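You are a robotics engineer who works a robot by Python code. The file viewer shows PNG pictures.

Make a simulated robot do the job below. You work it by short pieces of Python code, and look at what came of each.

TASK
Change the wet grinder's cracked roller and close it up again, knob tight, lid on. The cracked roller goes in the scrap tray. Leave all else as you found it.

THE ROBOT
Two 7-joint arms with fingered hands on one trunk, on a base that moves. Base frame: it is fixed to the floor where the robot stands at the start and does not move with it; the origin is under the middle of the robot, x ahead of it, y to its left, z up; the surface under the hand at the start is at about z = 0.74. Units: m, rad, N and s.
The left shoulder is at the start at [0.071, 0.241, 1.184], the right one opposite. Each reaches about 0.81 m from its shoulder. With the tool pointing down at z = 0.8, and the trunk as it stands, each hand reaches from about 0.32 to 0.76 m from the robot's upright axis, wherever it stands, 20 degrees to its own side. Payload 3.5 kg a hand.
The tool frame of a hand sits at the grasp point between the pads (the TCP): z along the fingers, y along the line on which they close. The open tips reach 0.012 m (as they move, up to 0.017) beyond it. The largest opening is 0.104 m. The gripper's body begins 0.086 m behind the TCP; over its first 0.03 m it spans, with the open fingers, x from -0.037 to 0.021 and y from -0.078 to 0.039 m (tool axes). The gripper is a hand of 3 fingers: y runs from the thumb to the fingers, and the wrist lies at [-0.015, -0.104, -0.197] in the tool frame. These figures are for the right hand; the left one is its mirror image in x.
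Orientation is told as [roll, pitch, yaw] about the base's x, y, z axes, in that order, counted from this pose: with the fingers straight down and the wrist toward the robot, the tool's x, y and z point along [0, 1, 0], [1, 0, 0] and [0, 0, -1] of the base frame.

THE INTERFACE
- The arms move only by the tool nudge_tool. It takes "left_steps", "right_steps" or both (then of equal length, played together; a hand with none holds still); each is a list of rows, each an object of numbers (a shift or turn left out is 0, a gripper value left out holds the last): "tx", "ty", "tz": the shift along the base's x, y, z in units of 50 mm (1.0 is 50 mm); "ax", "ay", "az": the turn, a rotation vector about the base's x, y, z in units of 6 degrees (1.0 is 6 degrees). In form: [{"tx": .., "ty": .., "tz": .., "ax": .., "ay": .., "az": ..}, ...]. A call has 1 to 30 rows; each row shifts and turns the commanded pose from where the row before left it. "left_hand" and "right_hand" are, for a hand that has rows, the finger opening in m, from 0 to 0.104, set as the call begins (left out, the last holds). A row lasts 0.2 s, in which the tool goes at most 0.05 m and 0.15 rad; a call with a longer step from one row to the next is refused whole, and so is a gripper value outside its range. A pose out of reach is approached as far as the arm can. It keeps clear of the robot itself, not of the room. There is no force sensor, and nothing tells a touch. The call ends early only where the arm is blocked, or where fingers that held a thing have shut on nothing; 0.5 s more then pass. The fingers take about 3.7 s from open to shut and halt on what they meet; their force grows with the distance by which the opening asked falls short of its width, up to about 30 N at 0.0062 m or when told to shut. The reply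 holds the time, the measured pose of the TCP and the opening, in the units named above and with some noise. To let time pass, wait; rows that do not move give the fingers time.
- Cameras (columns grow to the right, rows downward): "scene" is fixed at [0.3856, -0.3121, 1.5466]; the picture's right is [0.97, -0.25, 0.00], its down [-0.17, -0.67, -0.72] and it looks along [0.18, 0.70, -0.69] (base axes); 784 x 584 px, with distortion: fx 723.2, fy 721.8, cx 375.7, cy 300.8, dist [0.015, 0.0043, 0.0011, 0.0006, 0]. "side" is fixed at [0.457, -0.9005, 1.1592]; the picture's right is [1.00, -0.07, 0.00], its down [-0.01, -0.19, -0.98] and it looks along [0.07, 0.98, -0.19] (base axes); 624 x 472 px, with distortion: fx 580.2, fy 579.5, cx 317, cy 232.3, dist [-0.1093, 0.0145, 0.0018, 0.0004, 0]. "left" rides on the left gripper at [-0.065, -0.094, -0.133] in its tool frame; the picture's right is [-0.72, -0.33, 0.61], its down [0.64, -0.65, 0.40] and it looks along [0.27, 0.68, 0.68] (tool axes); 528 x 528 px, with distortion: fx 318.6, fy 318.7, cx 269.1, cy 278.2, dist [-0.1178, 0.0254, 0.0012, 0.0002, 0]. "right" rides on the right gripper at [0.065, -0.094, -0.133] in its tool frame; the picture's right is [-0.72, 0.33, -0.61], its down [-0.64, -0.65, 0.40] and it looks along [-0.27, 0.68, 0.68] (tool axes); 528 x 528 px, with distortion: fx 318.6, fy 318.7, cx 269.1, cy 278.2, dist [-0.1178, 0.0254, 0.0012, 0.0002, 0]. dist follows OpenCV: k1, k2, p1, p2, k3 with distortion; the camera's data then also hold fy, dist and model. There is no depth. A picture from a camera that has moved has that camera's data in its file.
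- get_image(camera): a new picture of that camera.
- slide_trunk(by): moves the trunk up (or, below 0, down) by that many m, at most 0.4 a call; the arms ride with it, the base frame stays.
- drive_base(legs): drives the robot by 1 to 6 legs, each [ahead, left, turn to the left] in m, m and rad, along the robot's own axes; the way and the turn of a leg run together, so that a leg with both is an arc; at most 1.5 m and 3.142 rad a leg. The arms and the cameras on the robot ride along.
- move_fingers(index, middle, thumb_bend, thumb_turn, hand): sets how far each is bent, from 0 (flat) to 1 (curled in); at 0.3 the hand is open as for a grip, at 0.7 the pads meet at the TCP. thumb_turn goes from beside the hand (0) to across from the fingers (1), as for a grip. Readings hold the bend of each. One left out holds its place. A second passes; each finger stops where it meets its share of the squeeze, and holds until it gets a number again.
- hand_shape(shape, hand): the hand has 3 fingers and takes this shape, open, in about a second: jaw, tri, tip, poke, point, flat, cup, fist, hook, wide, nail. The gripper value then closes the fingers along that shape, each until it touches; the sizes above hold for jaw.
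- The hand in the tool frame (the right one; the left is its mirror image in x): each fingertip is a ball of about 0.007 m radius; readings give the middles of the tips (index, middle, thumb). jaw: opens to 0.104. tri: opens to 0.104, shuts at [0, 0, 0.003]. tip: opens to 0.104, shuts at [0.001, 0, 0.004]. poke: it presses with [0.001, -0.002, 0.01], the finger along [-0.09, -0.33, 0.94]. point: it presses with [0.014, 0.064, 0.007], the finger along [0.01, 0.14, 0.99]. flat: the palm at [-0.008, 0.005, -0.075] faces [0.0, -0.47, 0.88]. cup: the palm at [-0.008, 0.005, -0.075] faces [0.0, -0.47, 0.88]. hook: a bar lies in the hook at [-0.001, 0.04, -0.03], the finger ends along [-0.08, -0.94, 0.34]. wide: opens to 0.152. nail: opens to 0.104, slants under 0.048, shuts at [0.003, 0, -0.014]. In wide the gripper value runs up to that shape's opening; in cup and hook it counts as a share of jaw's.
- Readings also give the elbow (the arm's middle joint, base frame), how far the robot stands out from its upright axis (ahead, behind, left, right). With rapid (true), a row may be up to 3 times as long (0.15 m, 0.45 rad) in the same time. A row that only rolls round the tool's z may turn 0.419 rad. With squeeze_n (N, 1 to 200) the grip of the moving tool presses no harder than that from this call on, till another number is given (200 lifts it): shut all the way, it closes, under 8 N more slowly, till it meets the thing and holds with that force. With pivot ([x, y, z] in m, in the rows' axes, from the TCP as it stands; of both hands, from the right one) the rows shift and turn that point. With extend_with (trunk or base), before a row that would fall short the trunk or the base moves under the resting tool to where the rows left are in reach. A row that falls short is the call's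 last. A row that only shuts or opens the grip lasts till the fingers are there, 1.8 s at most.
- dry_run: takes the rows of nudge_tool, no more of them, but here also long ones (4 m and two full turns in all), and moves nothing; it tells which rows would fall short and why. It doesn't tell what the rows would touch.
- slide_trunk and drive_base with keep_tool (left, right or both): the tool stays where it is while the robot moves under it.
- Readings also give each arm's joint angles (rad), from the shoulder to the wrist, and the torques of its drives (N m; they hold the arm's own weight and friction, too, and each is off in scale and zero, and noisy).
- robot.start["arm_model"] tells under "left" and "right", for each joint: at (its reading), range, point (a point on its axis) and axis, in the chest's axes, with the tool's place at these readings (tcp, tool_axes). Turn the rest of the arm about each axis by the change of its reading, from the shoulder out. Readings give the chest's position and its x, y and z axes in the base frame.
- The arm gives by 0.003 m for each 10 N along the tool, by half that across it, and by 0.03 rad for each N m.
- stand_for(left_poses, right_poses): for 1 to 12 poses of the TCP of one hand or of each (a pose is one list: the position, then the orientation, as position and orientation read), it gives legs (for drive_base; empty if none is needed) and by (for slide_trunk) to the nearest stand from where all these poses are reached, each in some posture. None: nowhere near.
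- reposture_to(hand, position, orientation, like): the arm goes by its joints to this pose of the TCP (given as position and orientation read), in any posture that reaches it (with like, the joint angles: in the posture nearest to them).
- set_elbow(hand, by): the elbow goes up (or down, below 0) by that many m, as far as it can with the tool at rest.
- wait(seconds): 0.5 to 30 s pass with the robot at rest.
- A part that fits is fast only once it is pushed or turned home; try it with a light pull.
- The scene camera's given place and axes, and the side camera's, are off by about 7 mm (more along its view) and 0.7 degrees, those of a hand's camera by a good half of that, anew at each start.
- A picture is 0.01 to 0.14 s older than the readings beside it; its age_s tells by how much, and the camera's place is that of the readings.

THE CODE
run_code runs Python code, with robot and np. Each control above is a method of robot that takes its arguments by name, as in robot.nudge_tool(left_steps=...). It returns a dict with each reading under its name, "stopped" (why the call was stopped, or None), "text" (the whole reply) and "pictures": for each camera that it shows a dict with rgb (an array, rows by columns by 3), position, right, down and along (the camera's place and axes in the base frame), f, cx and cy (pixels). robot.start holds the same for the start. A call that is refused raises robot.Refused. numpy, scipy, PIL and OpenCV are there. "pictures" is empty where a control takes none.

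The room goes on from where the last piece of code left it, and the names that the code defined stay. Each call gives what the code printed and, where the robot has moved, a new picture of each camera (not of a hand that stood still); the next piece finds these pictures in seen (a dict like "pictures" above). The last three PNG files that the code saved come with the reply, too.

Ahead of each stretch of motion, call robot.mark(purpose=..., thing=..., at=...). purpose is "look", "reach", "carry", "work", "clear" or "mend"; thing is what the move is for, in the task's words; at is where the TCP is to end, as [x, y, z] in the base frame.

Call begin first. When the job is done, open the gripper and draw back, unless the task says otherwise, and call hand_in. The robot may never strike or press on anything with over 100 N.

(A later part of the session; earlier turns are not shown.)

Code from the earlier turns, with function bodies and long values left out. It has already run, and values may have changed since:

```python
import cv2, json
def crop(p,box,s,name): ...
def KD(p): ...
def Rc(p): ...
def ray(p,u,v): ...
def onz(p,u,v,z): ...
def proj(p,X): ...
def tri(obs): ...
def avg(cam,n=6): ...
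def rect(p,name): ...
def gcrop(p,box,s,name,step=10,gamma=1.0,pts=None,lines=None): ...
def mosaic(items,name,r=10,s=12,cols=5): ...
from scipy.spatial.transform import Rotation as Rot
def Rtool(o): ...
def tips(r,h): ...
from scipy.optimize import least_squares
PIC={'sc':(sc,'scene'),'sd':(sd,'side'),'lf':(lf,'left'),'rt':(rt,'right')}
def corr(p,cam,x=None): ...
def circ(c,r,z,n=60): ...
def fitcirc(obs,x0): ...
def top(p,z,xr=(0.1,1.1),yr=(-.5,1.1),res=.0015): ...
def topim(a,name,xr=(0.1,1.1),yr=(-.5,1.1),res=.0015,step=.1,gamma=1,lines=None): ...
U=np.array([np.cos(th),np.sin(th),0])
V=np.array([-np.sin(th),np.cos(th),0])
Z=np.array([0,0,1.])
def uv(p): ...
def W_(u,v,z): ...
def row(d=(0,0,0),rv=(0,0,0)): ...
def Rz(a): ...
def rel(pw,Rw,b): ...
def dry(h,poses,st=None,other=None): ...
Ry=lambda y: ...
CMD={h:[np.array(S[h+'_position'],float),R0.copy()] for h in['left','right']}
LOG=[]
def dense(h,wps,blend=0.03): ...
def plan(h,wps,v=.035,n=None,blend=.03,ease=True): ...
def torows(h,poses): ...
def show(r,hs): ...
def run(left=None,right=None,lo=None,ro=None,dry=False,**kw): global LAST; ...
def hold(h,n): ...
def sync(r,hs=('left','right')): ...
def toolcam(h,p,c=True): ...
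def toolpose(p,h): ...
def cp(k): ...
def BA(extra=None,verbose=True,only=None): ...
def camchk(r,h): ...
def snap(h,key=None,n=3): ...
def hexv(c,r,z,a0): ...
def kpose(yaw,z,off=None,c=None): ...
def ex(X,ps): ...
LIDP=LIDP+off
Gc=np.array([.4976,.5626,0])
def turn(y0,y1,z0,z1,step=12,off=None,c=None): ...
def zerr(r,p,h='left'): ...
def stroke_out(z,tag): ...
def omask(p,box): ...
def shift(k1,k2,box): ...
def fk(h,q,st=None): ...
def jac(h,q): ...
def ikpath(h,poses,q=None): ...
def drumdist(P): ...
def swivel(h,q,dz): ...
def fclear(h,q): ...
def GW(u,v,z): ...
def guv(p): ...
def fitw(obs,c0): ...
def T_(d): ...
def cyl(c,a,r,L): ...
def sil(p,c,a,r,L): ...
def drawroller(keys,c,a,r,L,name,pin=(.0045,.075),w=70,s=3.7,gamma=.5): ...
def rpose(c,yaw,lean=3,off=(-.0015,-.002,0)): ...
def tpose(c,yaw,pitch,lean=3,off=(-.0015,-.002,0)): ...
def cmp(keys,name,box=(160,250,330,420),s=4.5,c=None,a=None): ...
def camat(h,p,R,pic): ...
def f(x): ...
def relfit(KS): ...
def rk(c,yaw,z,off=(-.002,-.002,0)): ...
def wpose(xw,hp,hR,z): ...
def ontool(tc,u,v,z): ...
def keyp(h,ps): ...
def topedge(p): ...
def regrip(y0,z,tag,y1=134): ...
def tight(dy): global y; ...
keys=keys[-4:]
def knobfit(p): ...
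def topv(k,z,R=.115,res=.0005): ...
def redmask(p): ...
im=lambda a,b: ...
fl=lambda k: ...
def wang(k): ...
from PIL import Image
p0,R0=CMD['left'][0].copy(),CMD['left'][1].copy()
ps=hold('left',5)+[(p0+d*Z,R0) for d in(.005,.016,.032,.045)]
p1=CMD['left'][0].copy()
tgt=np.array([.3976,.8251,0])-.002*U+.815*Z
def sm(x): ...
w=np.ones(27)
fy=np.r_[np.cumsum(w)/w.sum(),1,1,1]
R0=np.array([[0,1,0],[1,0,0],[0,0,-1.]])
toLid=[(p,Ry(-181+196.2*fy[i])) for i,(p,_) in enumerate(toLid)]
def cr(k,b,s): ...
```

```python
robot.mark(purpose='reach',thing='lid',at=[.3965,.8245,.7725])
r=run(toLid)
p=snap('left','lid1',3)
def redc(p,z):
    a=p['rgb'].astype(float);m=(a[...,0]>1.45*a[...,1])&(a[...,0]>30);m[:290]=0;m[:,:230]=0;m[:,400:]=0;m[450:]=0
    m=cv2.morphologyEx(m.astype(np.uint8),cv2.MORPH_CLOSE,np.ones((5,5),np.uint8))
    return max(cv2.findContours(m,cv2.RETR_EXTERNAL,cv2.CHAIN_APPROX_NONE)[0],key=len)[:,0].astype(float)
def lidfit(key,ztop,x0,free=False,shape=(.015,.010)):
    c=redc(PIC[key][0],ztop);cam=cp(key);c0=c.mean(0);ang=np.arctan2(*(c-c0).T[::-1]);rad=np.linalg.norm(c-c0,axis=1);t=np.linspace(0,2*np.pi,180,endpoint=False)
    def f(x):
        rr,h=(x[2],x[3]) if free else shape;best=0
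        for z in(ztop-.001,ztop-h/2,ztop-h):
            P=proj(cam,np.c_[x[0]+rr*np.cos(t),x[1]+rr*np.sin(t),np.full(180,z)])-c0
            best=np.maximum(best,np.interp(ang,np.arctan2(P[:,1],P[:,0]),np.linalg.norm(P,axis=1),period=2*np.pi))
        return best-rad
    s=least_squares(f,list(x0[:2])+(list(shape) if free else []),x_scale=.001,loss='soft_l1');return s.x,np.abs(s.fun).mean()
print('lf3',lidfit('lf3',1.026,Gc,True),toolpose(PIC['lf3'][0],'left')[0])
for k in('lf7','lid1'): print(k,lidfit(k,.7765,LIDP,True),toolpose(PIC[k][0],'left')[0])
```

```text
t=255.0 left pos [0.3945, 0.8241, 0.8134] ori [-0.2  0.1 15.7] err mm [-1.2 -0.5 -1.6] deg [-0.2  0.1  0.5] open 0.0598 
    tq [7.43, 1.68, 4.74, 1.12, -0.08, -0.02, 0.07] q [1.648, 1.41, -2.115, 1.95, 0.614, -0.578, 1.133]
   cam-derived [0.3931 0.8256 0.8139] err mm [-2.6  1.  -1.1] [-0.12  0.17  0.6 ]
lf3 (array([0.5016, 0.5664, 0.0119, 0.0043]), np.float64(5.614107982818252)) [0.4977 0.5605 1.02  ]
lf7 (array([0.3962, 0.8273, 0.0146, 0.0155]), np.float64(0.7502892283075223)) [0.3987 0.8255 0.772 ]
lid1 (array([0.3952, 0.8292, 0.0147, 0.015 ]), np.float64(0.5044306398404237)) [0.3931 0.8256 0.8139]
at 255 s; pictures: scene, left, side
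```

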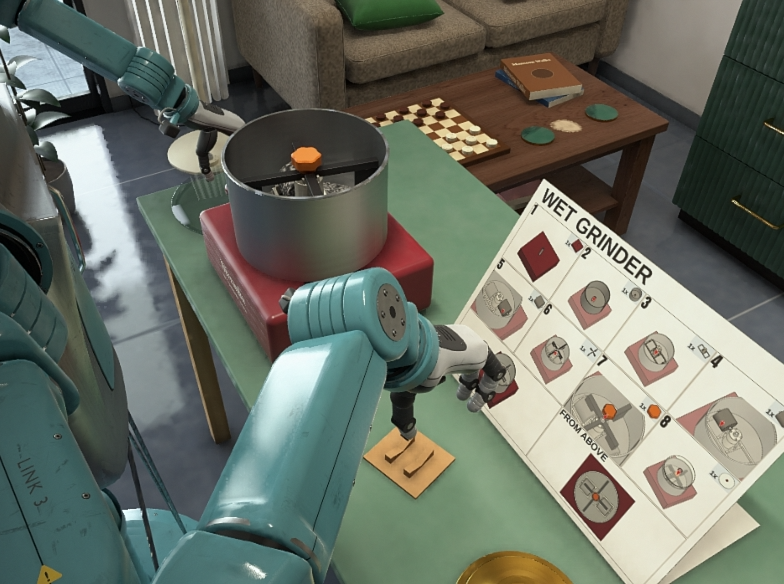

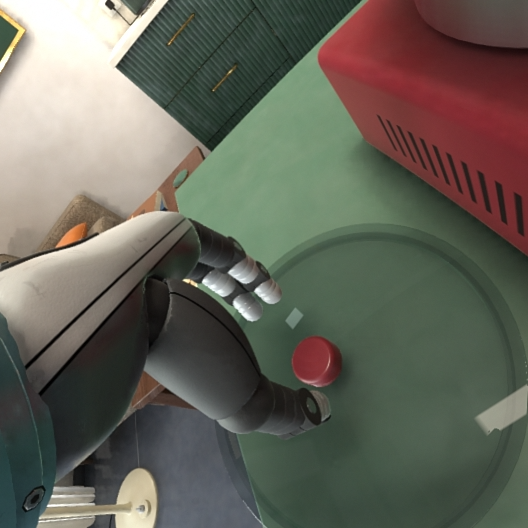

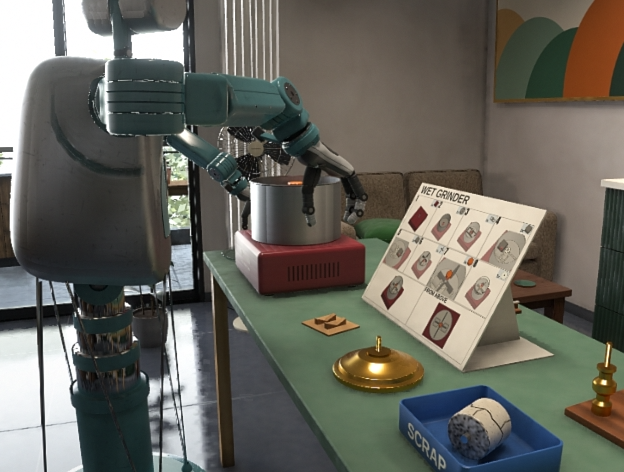

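```python
CMD['left'][0]=np.array([.3942,.8243,.8136])
pg=np.array([.3982,.8252,.7724])
r=run(plan('left',[(pg+.02*Z,Ry(15.2)),(pg,Ry(15.2))],n=5,blend=.01))
snap('left','lid2',3);print(lidfit('lid2',.7765,LIDP,True))
t_,R_=toolpose(PIC['lid2'][0],'left');d=R_.T@(np.r_[lidfit('lid2',.7765,LIDP,True)[0][:2],t_[2]]-t_);print(d)
if np.abs(d[:2]-[.002,-.002]).max()<.003:
    r=run(hold('left',8),lo=0,squeeze_n=22)
    snap('left','lid3',3)
    Image.fromarray(np.hstack([cr(k,(150,180,528,528),2) for k in('lf6','lid3')])).save('a.png')
    print(r['left_fingertips'],LOG[4][1]['left_fingertips'])
```

```text
t=256.4 left pos [0.3993, 0.8247, 0.7719] ori [-0.1  0.1 15.7] err mm [ 1.1 -0.5 -0.5] deg [-0.1  0.1  0.5] open 0.0598 
    tq [7.75, 3.54, 4.31, 0.53, -0.17, 0.03, 0.09] q [1.504, 1.321, -2.091, 1.843, 0.445, -0.508, 1.309]
   cam-derived [0.398  0.8257 0.7719] err mm [-0.2  0.5 -0.5] [-0.06  0.16  0.5 ]
(array([0.3958, 0.8281, 0.0145, 0.0157]), np.float64(0.7960439382491797))
[ 0.003  -0.0015  0.    ]
t=259.7 left pos [0.3993, 0.8245, 0.7723] ori [-0.1  0.1 15.7] err mm [ 1.1 -0.7 -0.1] deg [-0.1  0.1  0.5] open 0.0218 
    tq [7.67, 3.37, 3.89, 0.65, -0.21, 0.0, 0.08] q [1.506, 1.321, -2.091, 1.843, 0.445, -0.508, 1.307]
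   cam-derived [0.3982 0.8255 0.7722] err mm [-0.   0.3 -0.2] [-0.07  0.12  0.47]
[[-0.0063, 0.0151, 0.0032], [0.0111, 0.0159, 0.0036], [-0.0013, -0.0216, 0.0032]] [[-0.0061, 0.0154, 0.0044], [0.0118, 0.0161, 0.0034], [0.0002, -0.0216, 0.0031]]
at 260 s; pictures: scene, left, side, a.png
```

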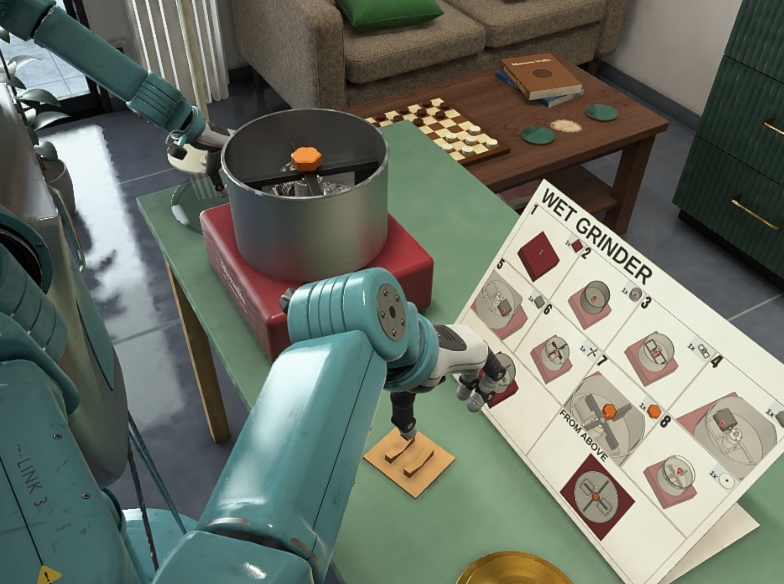

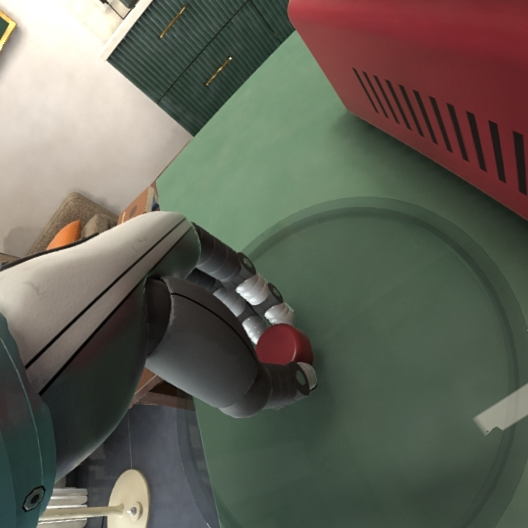

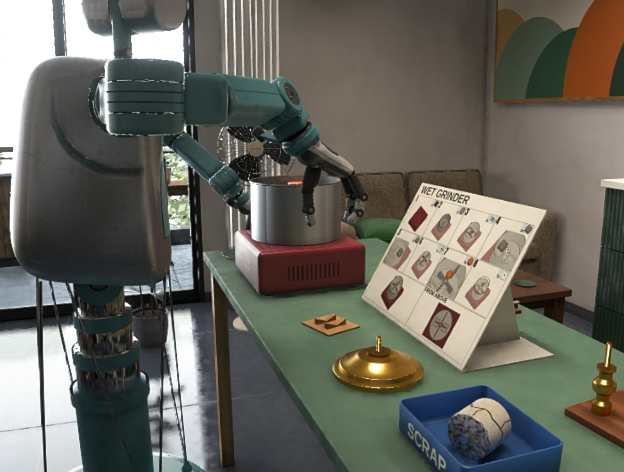

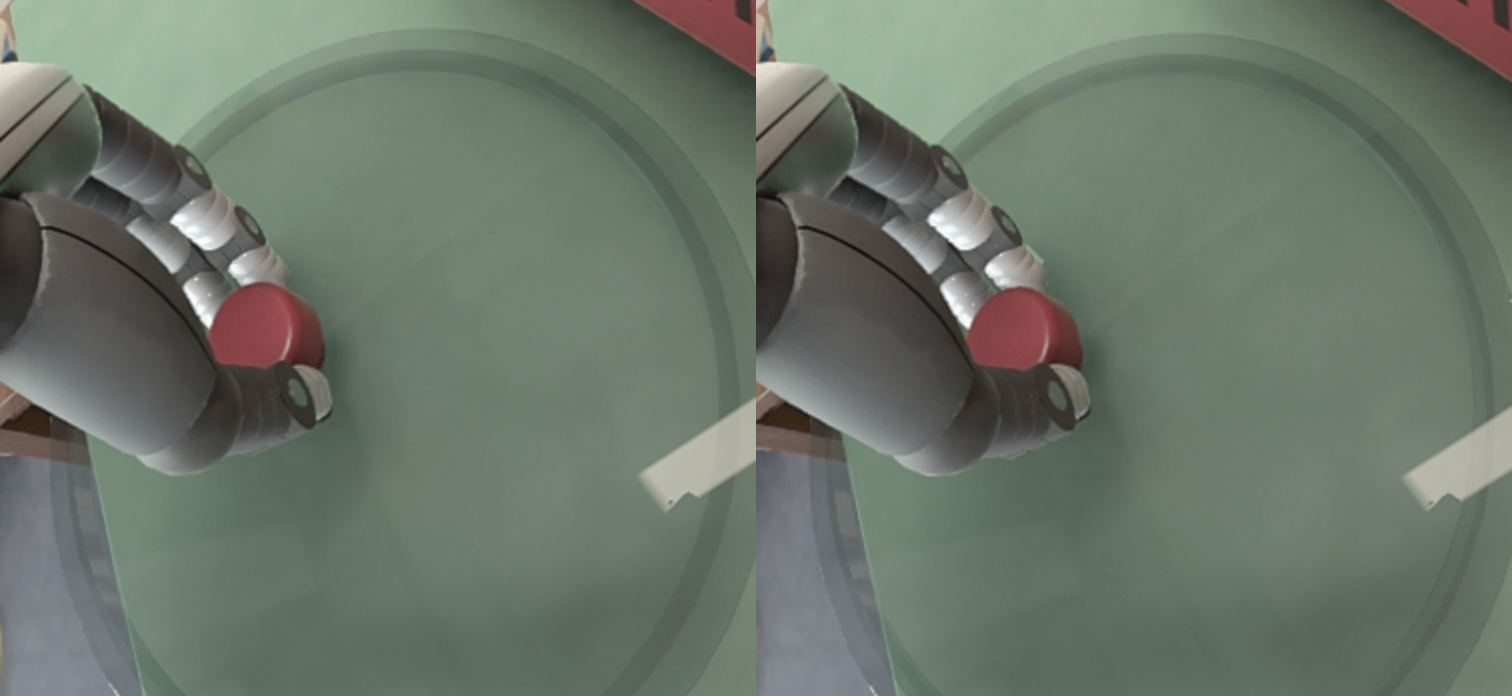

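```python
LG=np.array([.4990,.5608,1.0213])+.0012*U
robot.mark(purpose='carry',thing='lid',at=LG.tolist())
CMD['left'][0]=np.array([.3988,.8250,.7722])
a_=CMD['left'][0].copy();a_[2]=1.068;b_=LG.copy();b_[2]=1.064;c_=LG.copy();c_[2]=1.041
ps=plan('left',[(a_,Ry(15.2)),(b_,Ry(15.2)),(c_,Ry(15.2))],v=.028,blend=.03)
for p_,_ in ps: print(np.round(uv(p_),3),round(p_[2],3))
assert all(uv(p_)[1]>.67 or p_[2]>1.0405 for p_,_ in ps)
run(ps,dry=True)
r=run(ps)
snap('left','lid4',3);snap('scene','scL',3);snap('side','sdL',3)
Image.fromarray(np.hstack([cr(k,(150,180,528,528),2) for k in('lf4','lid4')])).save('a.png')
Image.fromarray(np.hstack([cr(k,(235,140,360,215),6) for k in('sd','sdL')])).save('b.png')
Image.fromarray(np.hstack([cr(k,(210,90,400,215),4) for k in('sc','scL')])).save('c.png')
```

```text
[0.601 0.692] 0.782
[0.601 0.692] 0.801
[0.601 0.692] 0.828
[0.601 0.692] 0.855
[0.601 0.692] 0.882
[0.601 0.692] 0.91
[0.601 0.692] 0.937
[0.601 0.692] 0.964
[0.601 0.692] 0.991
[0.601 0.692] 1.019
[0.601 0.691] 1.045
[0.602 0.681] 1.063
[0.604 0.66 ] 1.068
[0.607 0.632] 1.067
[0.61  0.605] 1.067
[0.613 0.578] 1.066
[0.615 0.551] 1.066
[0.618 0.524] 1.066
[0.621 0.497] 1.065
[0.624 0.47 ] 1.065
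[0.626 0.443] 1.064
[0.629 0.417] 1.063
[0.63 0.41] 1.051
[0.63 0.41] 1.041
24 rows: ['every row is in reach']
t=264.9 left pos [0.5015, 0.5614, 1.0411] ori [-0.1  0.1 15.8] err mm [1.3 0.3 0.1] deg [-0.1  0.1  0.6] open 0.0178 
    tq [11.82, 1.38, 5.58, -1.0, -0.76, -0.04, 0.11] q [2.046, 0.688, -1.749, 2.136, 1.157, -1.395, 1.517]
   cam-derived [0.4995 0.5627 1.0404] err mm [-0.7  1.6 -0.6] [-0.13  0.06  0.5 ]
at 265 s; pictures: scene, left, side, a.png, b.png, c.png
```

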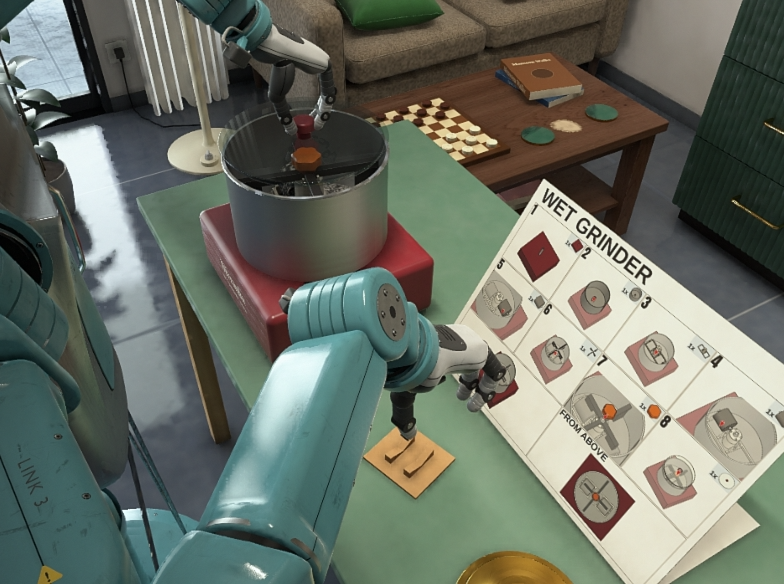

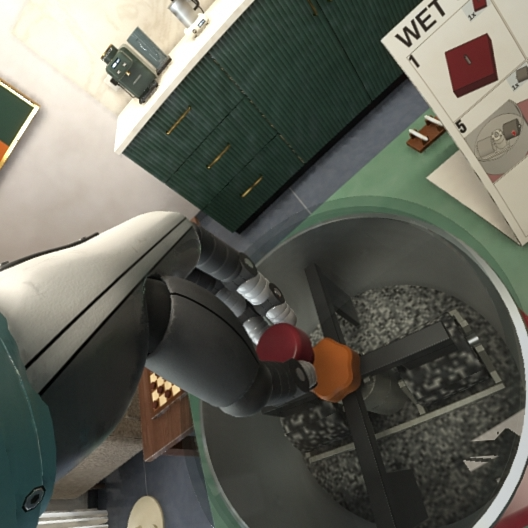

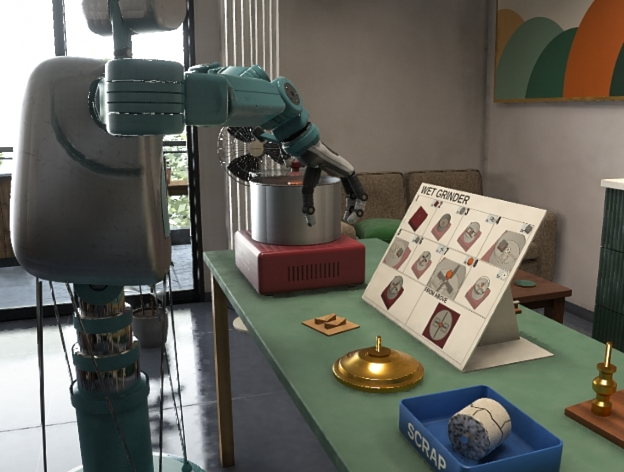

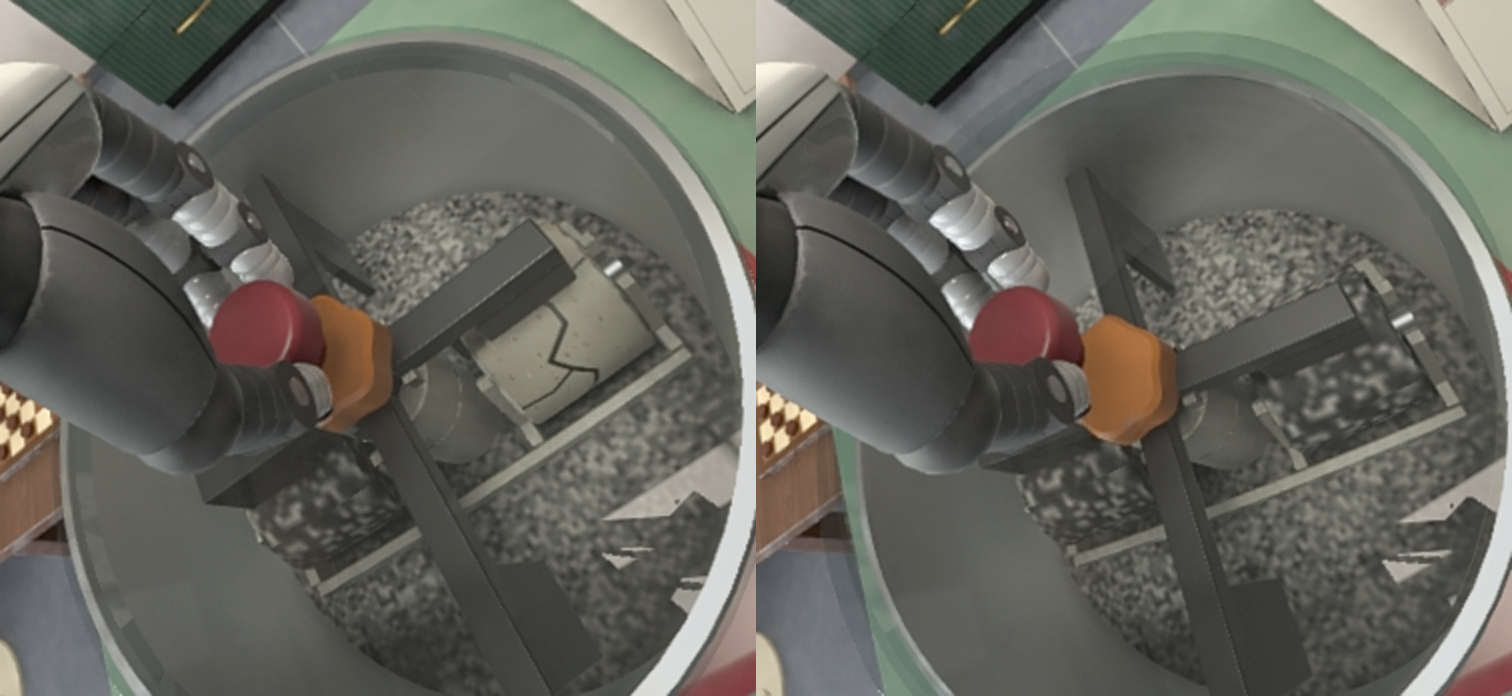

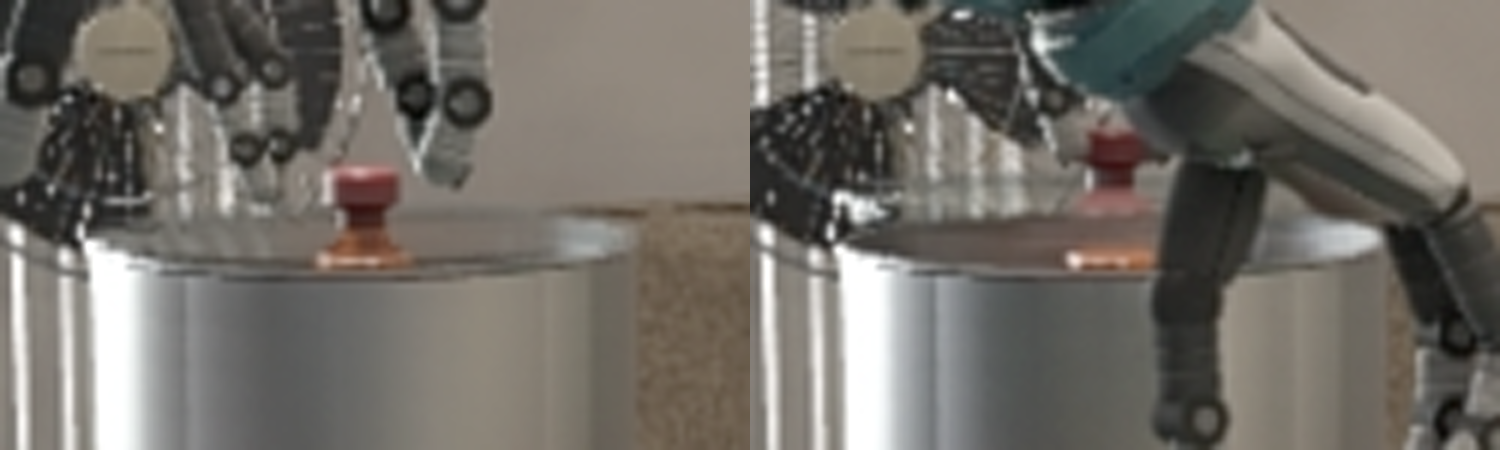

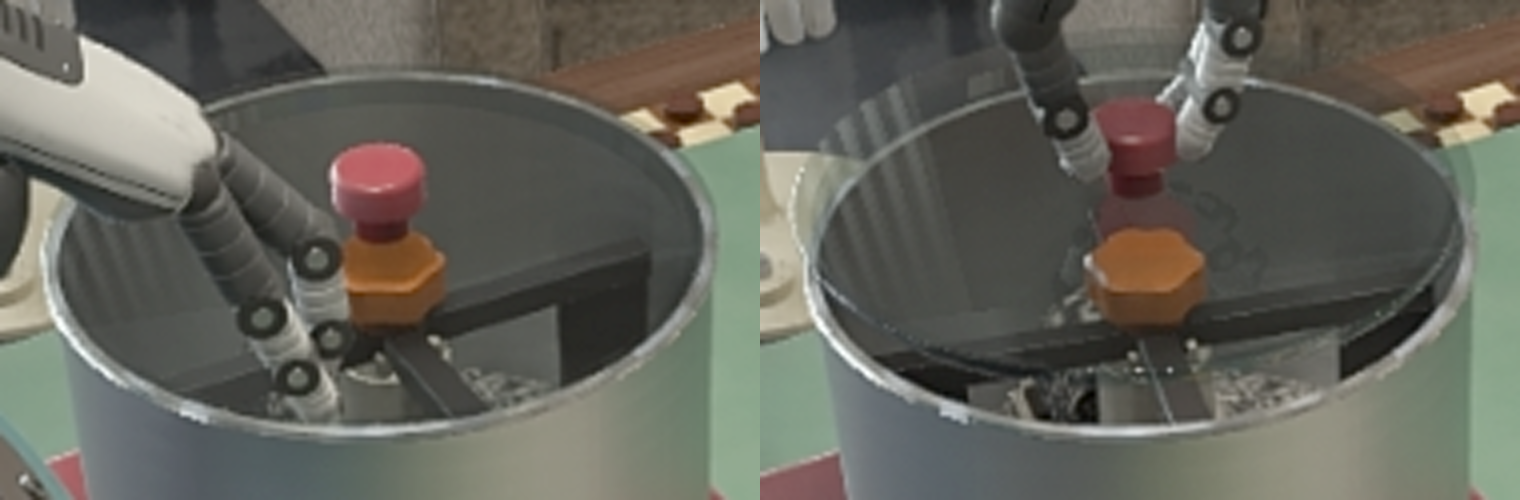

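```python
P=np.array([[.4972,.5616,1.026],[.4972,.5616,1.0458],[*Gc[:2],1.0458]])
print((proj(cp('sc'),P)-[210,90]+.5)*4,(proj(cp('sd'),P)-[235,140]+.5)*6)
t_,R_=toolpose(PIC['lid4'][0],'left');lc=t_+R_@np.array([.0022,-.0025,0]);print(lc,guv(lc))
t4,R4=toolpose(PIC['lf4'][0],'left');print(t4,guv(t4),guv(t_))
def ov(k,b,s,curves,camk=None):
    im=cr(k,b,s).copy()
    for C,col in curves:
        q=(proj(cp(camk or k),C)-b[:2]+.5)*s
        for x,y_ in q[::2]:
            if abs(x)<5e3 and abs(y_)<5e3: cv2.circle(im,(int(x),int(y_)),1,col,-1)
    return im
def ring(c,r_,z): t=np.linspace(0,2*np.pi,200);return np.c_[c[0]+r_*np.cos(t),c[1]+r_*np.sin(t),np.full(200,z)]
cur=[(ring(lc,.119,lc[2]-.0215),(255,0,0)),(ring(Gc,.117,.9987),(0,255,0)),(ring(Gc,.1107,.9987),(0,255,0)),(ring(lc,.0147,lc[2]+.004),(255,255,0))]
Image.fromarray(ov('lid4',(150,180,528,528),3,cur)).save('a.png')
Image.fromarray(ov('scL',(210,90,400,215),6,cur,'sc')).save('b.png')
```

```text
[[377.146  169.1344]
 [372.994  117.091 ]
 [373.6638 115.4767]] [[362.4389 171.5383]
 [361.8187 124.417 ]
 [362.7032 124.2206]]
[0.4965 0.5642 1.0404] [-0.0007  0.0018  1.0404]
[0.4976 0.5604 1.0198] [-0.0006 -0.0021  1.0198] [ 0.0018 -0.0004  1.0404]
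at 265 s; pictures: a.png, b.png
```

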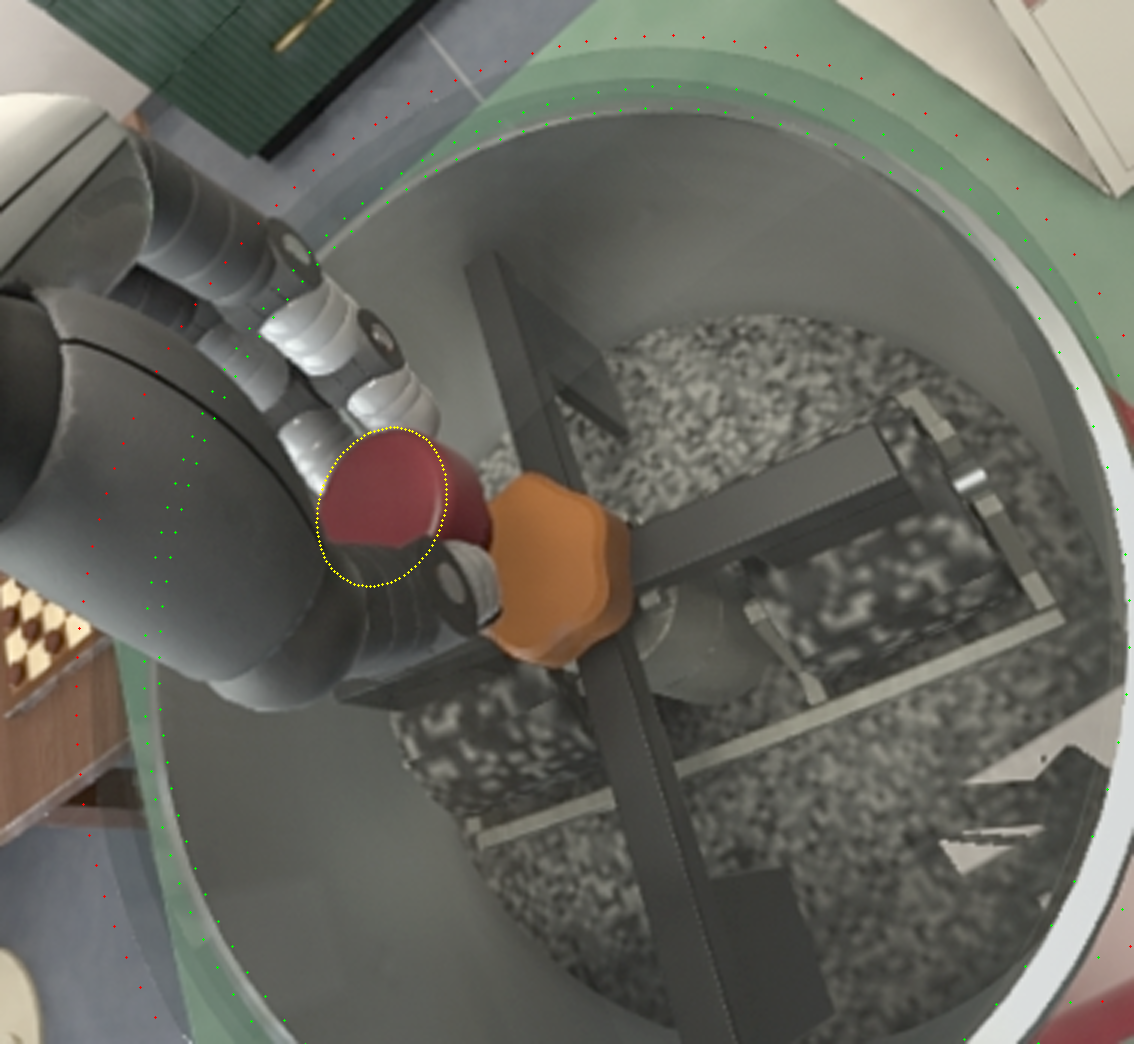

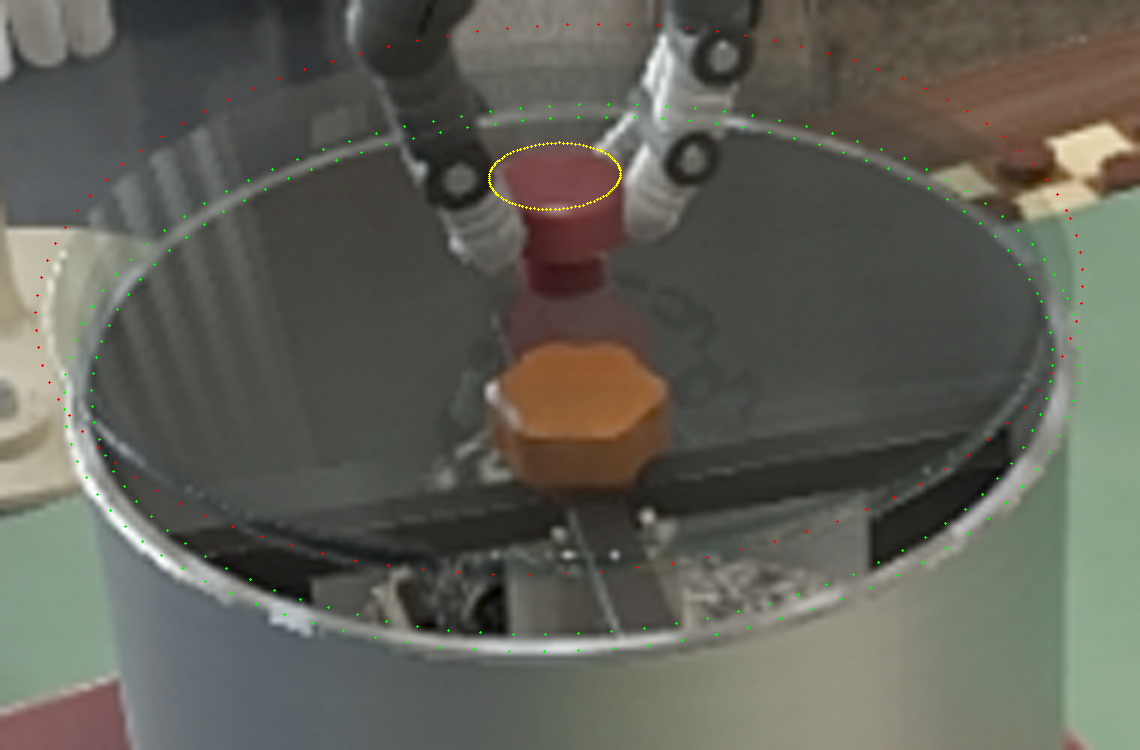

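```python
pe=CMD['left'][0]-.0006*V-.0003*U;pe[2]=1.0192
ps=[(np.r_[pe[:2],z],Ry(15.2)) for z in(1.038,1.033,1.028,1.024,1.021,1.0192)]
r=run(ps)
snap('left','lid5',3);snap('scene','scL2',3);snap('side','sdL2',3)
Image.fromarray(np.hstack([cr(k,(150,180,528,528),2) for k in('lf4','lid5')])).save('a.png')
Image.fromarray(np.hstack([cr(k,(235,140,360,215),6) for k in('sd','sdL2')])).save('b.png')
Image.fromarray(np.hstack([cr(k,(210,90,400,215),4) for k in('sc','scL2')])).save('c.png')
```

```text
t=266.4 left pos [0.5012, 0.5608, 1.0227] ori [-0.2 -0.2 15.6] err mm [1.2 0.3 3.5] deg [-0.1 -0.2  0.4] open 0.0179 
    tq [9.08, 0.24, 3.15, -0.69, -0.08, -0.04, 0.11] q [2.004, 0.686, -1.77, 2.147, 1.098, -1.382, 1.543]
   cam-derived [0.501  0.5627 1.0231] err mm [1.  2.2 3.9] [-0.09 -0.23  0.53]
at 266 s; pictures: scene, left, side, a.png, b.png, c.png
```

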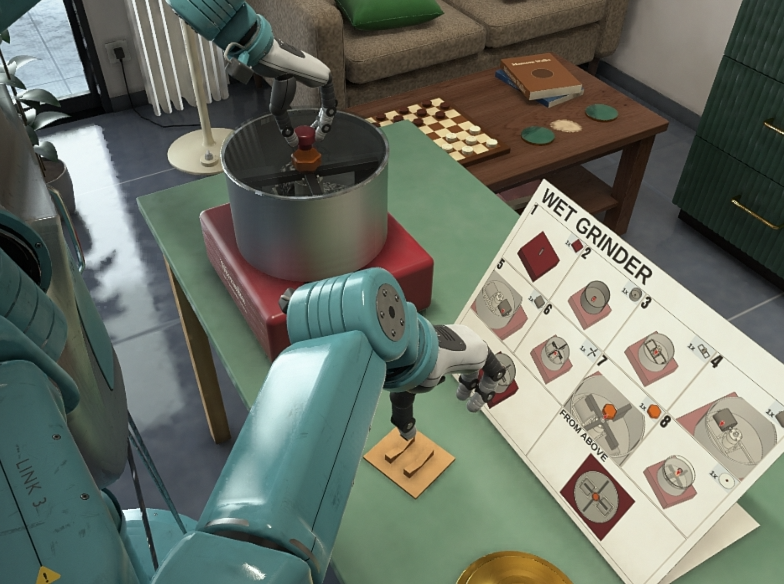

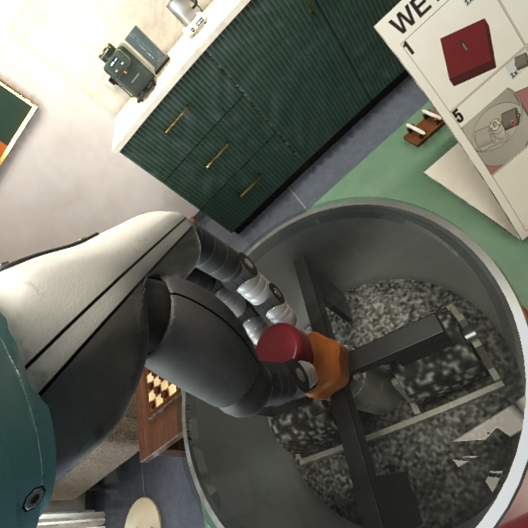

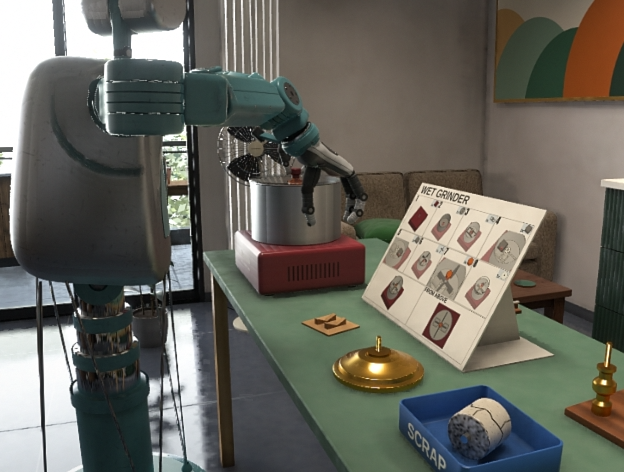

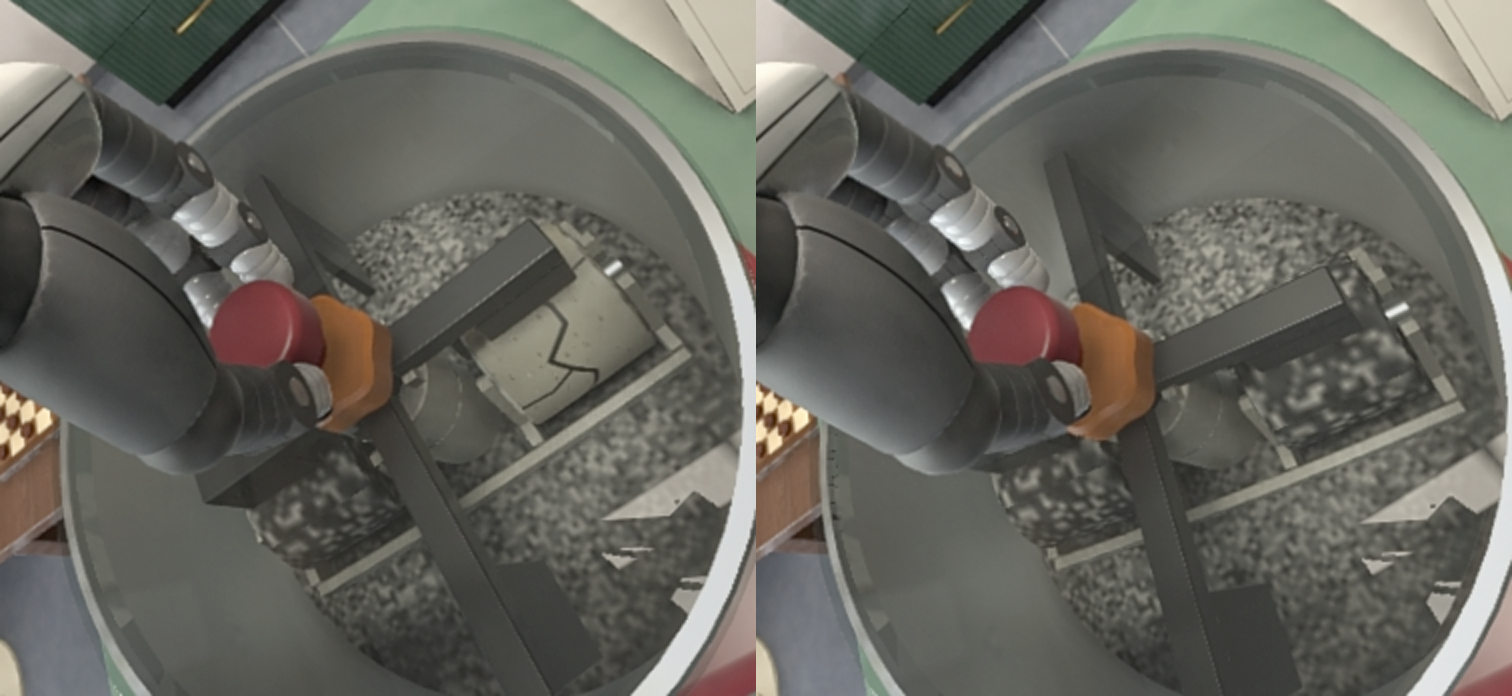

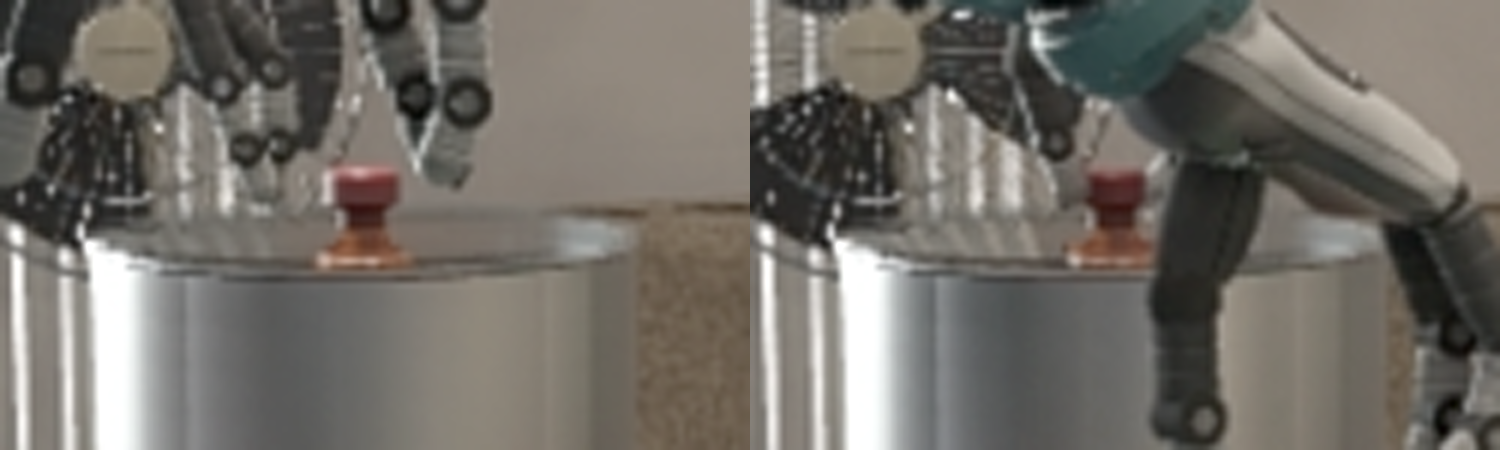

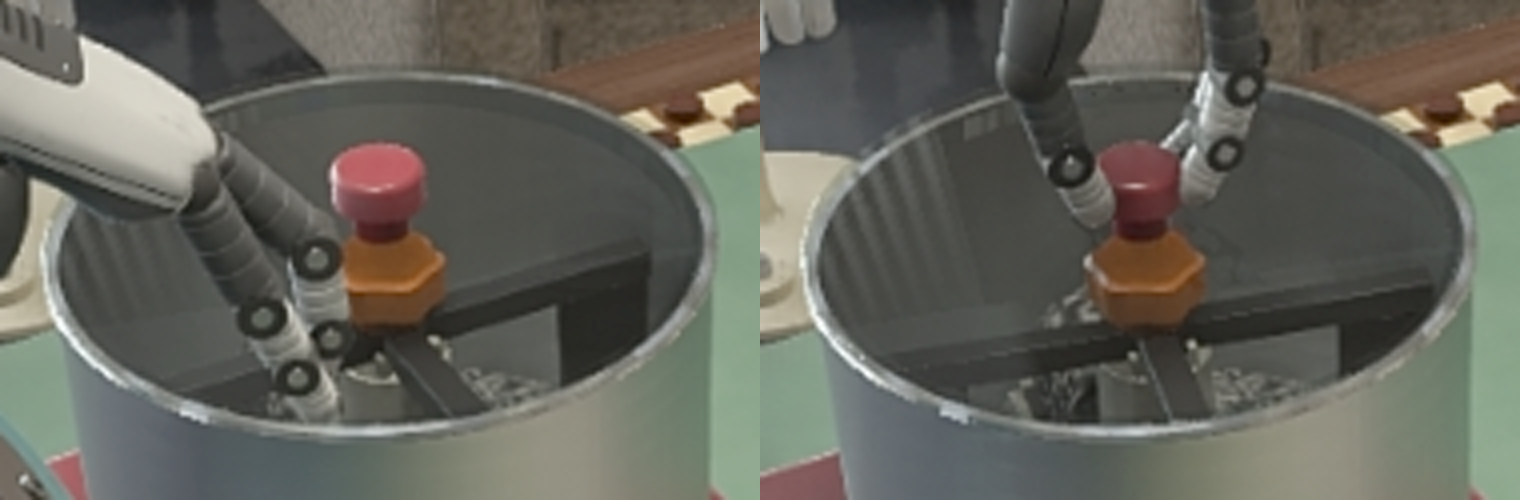

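```python
pa=CMD['left'][0].copy();Rl=Ry(15.2)
pend=pa+.105*Z-.09*U+.13*V
robot.mark(purpose='clear',thing='lid',at=pend.tolist())
sv=[CMD['left'][0].copy(),CMD['left'][1].copy()]
CMD['left'][0]=pa+.002*Z
tail=plan('left',[(pa+.065*Z,Rl),(pend,Rl)],v=.03,blend=.025)
CMD['left']=sv
ps=[(pa+.001*Z,Rl)]+[(pa+.002*Z,Rl)]*6+tail
run(ps,dry=True)
r=run(ps,lo=.062)
snap('left','lfE',3);snap('scene','scE',4);snap('side','sdE',4)
Image.fromarray(np.hstack([cr(k,(235,140,360,215),6) for k in('sd','sdE')])).save('b.png')
Image.fromarray(np.hstack([cr(k,(210,90,400,215),4) for k in('sc','scE')])).save('c.png')
top=np.hstack([PIC[k][0]['rgb'] for k in('sc','scE')]).astype(np.uint8);bot=np.hstack([cv2.resize(PIC[k][0]['rgb'].astype(np.uint8),(784,593)) for k in('sd','sdE')])
Image.fromarray(np.vstack([top,bot])).save('a.png')
```

```text
17 rows: ['every row is in reach']
t=271.4 left pos [0.3795, 0.661, 1.1226] ori [-0.2 -0.1 15.6] err mm [ 0.4 -1.3 -1.6] deg [-0.2 -0.1  0.4] open 0.062 
    tq [6.97, -2.99, 3.84, -2.3, -0.37, 0.01, 0.06] q [2.288, 1.237, -1.585, 2.417, 1.494, -1.536, 1.189]
   cam-derived [0.3786 0.662  1.1245] err mm [-0.5 -0.3  0.3] [-0.14  0.09  0.42]
at 271 s; pictures: scene, left, side, b.png, c.png, a.png
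```

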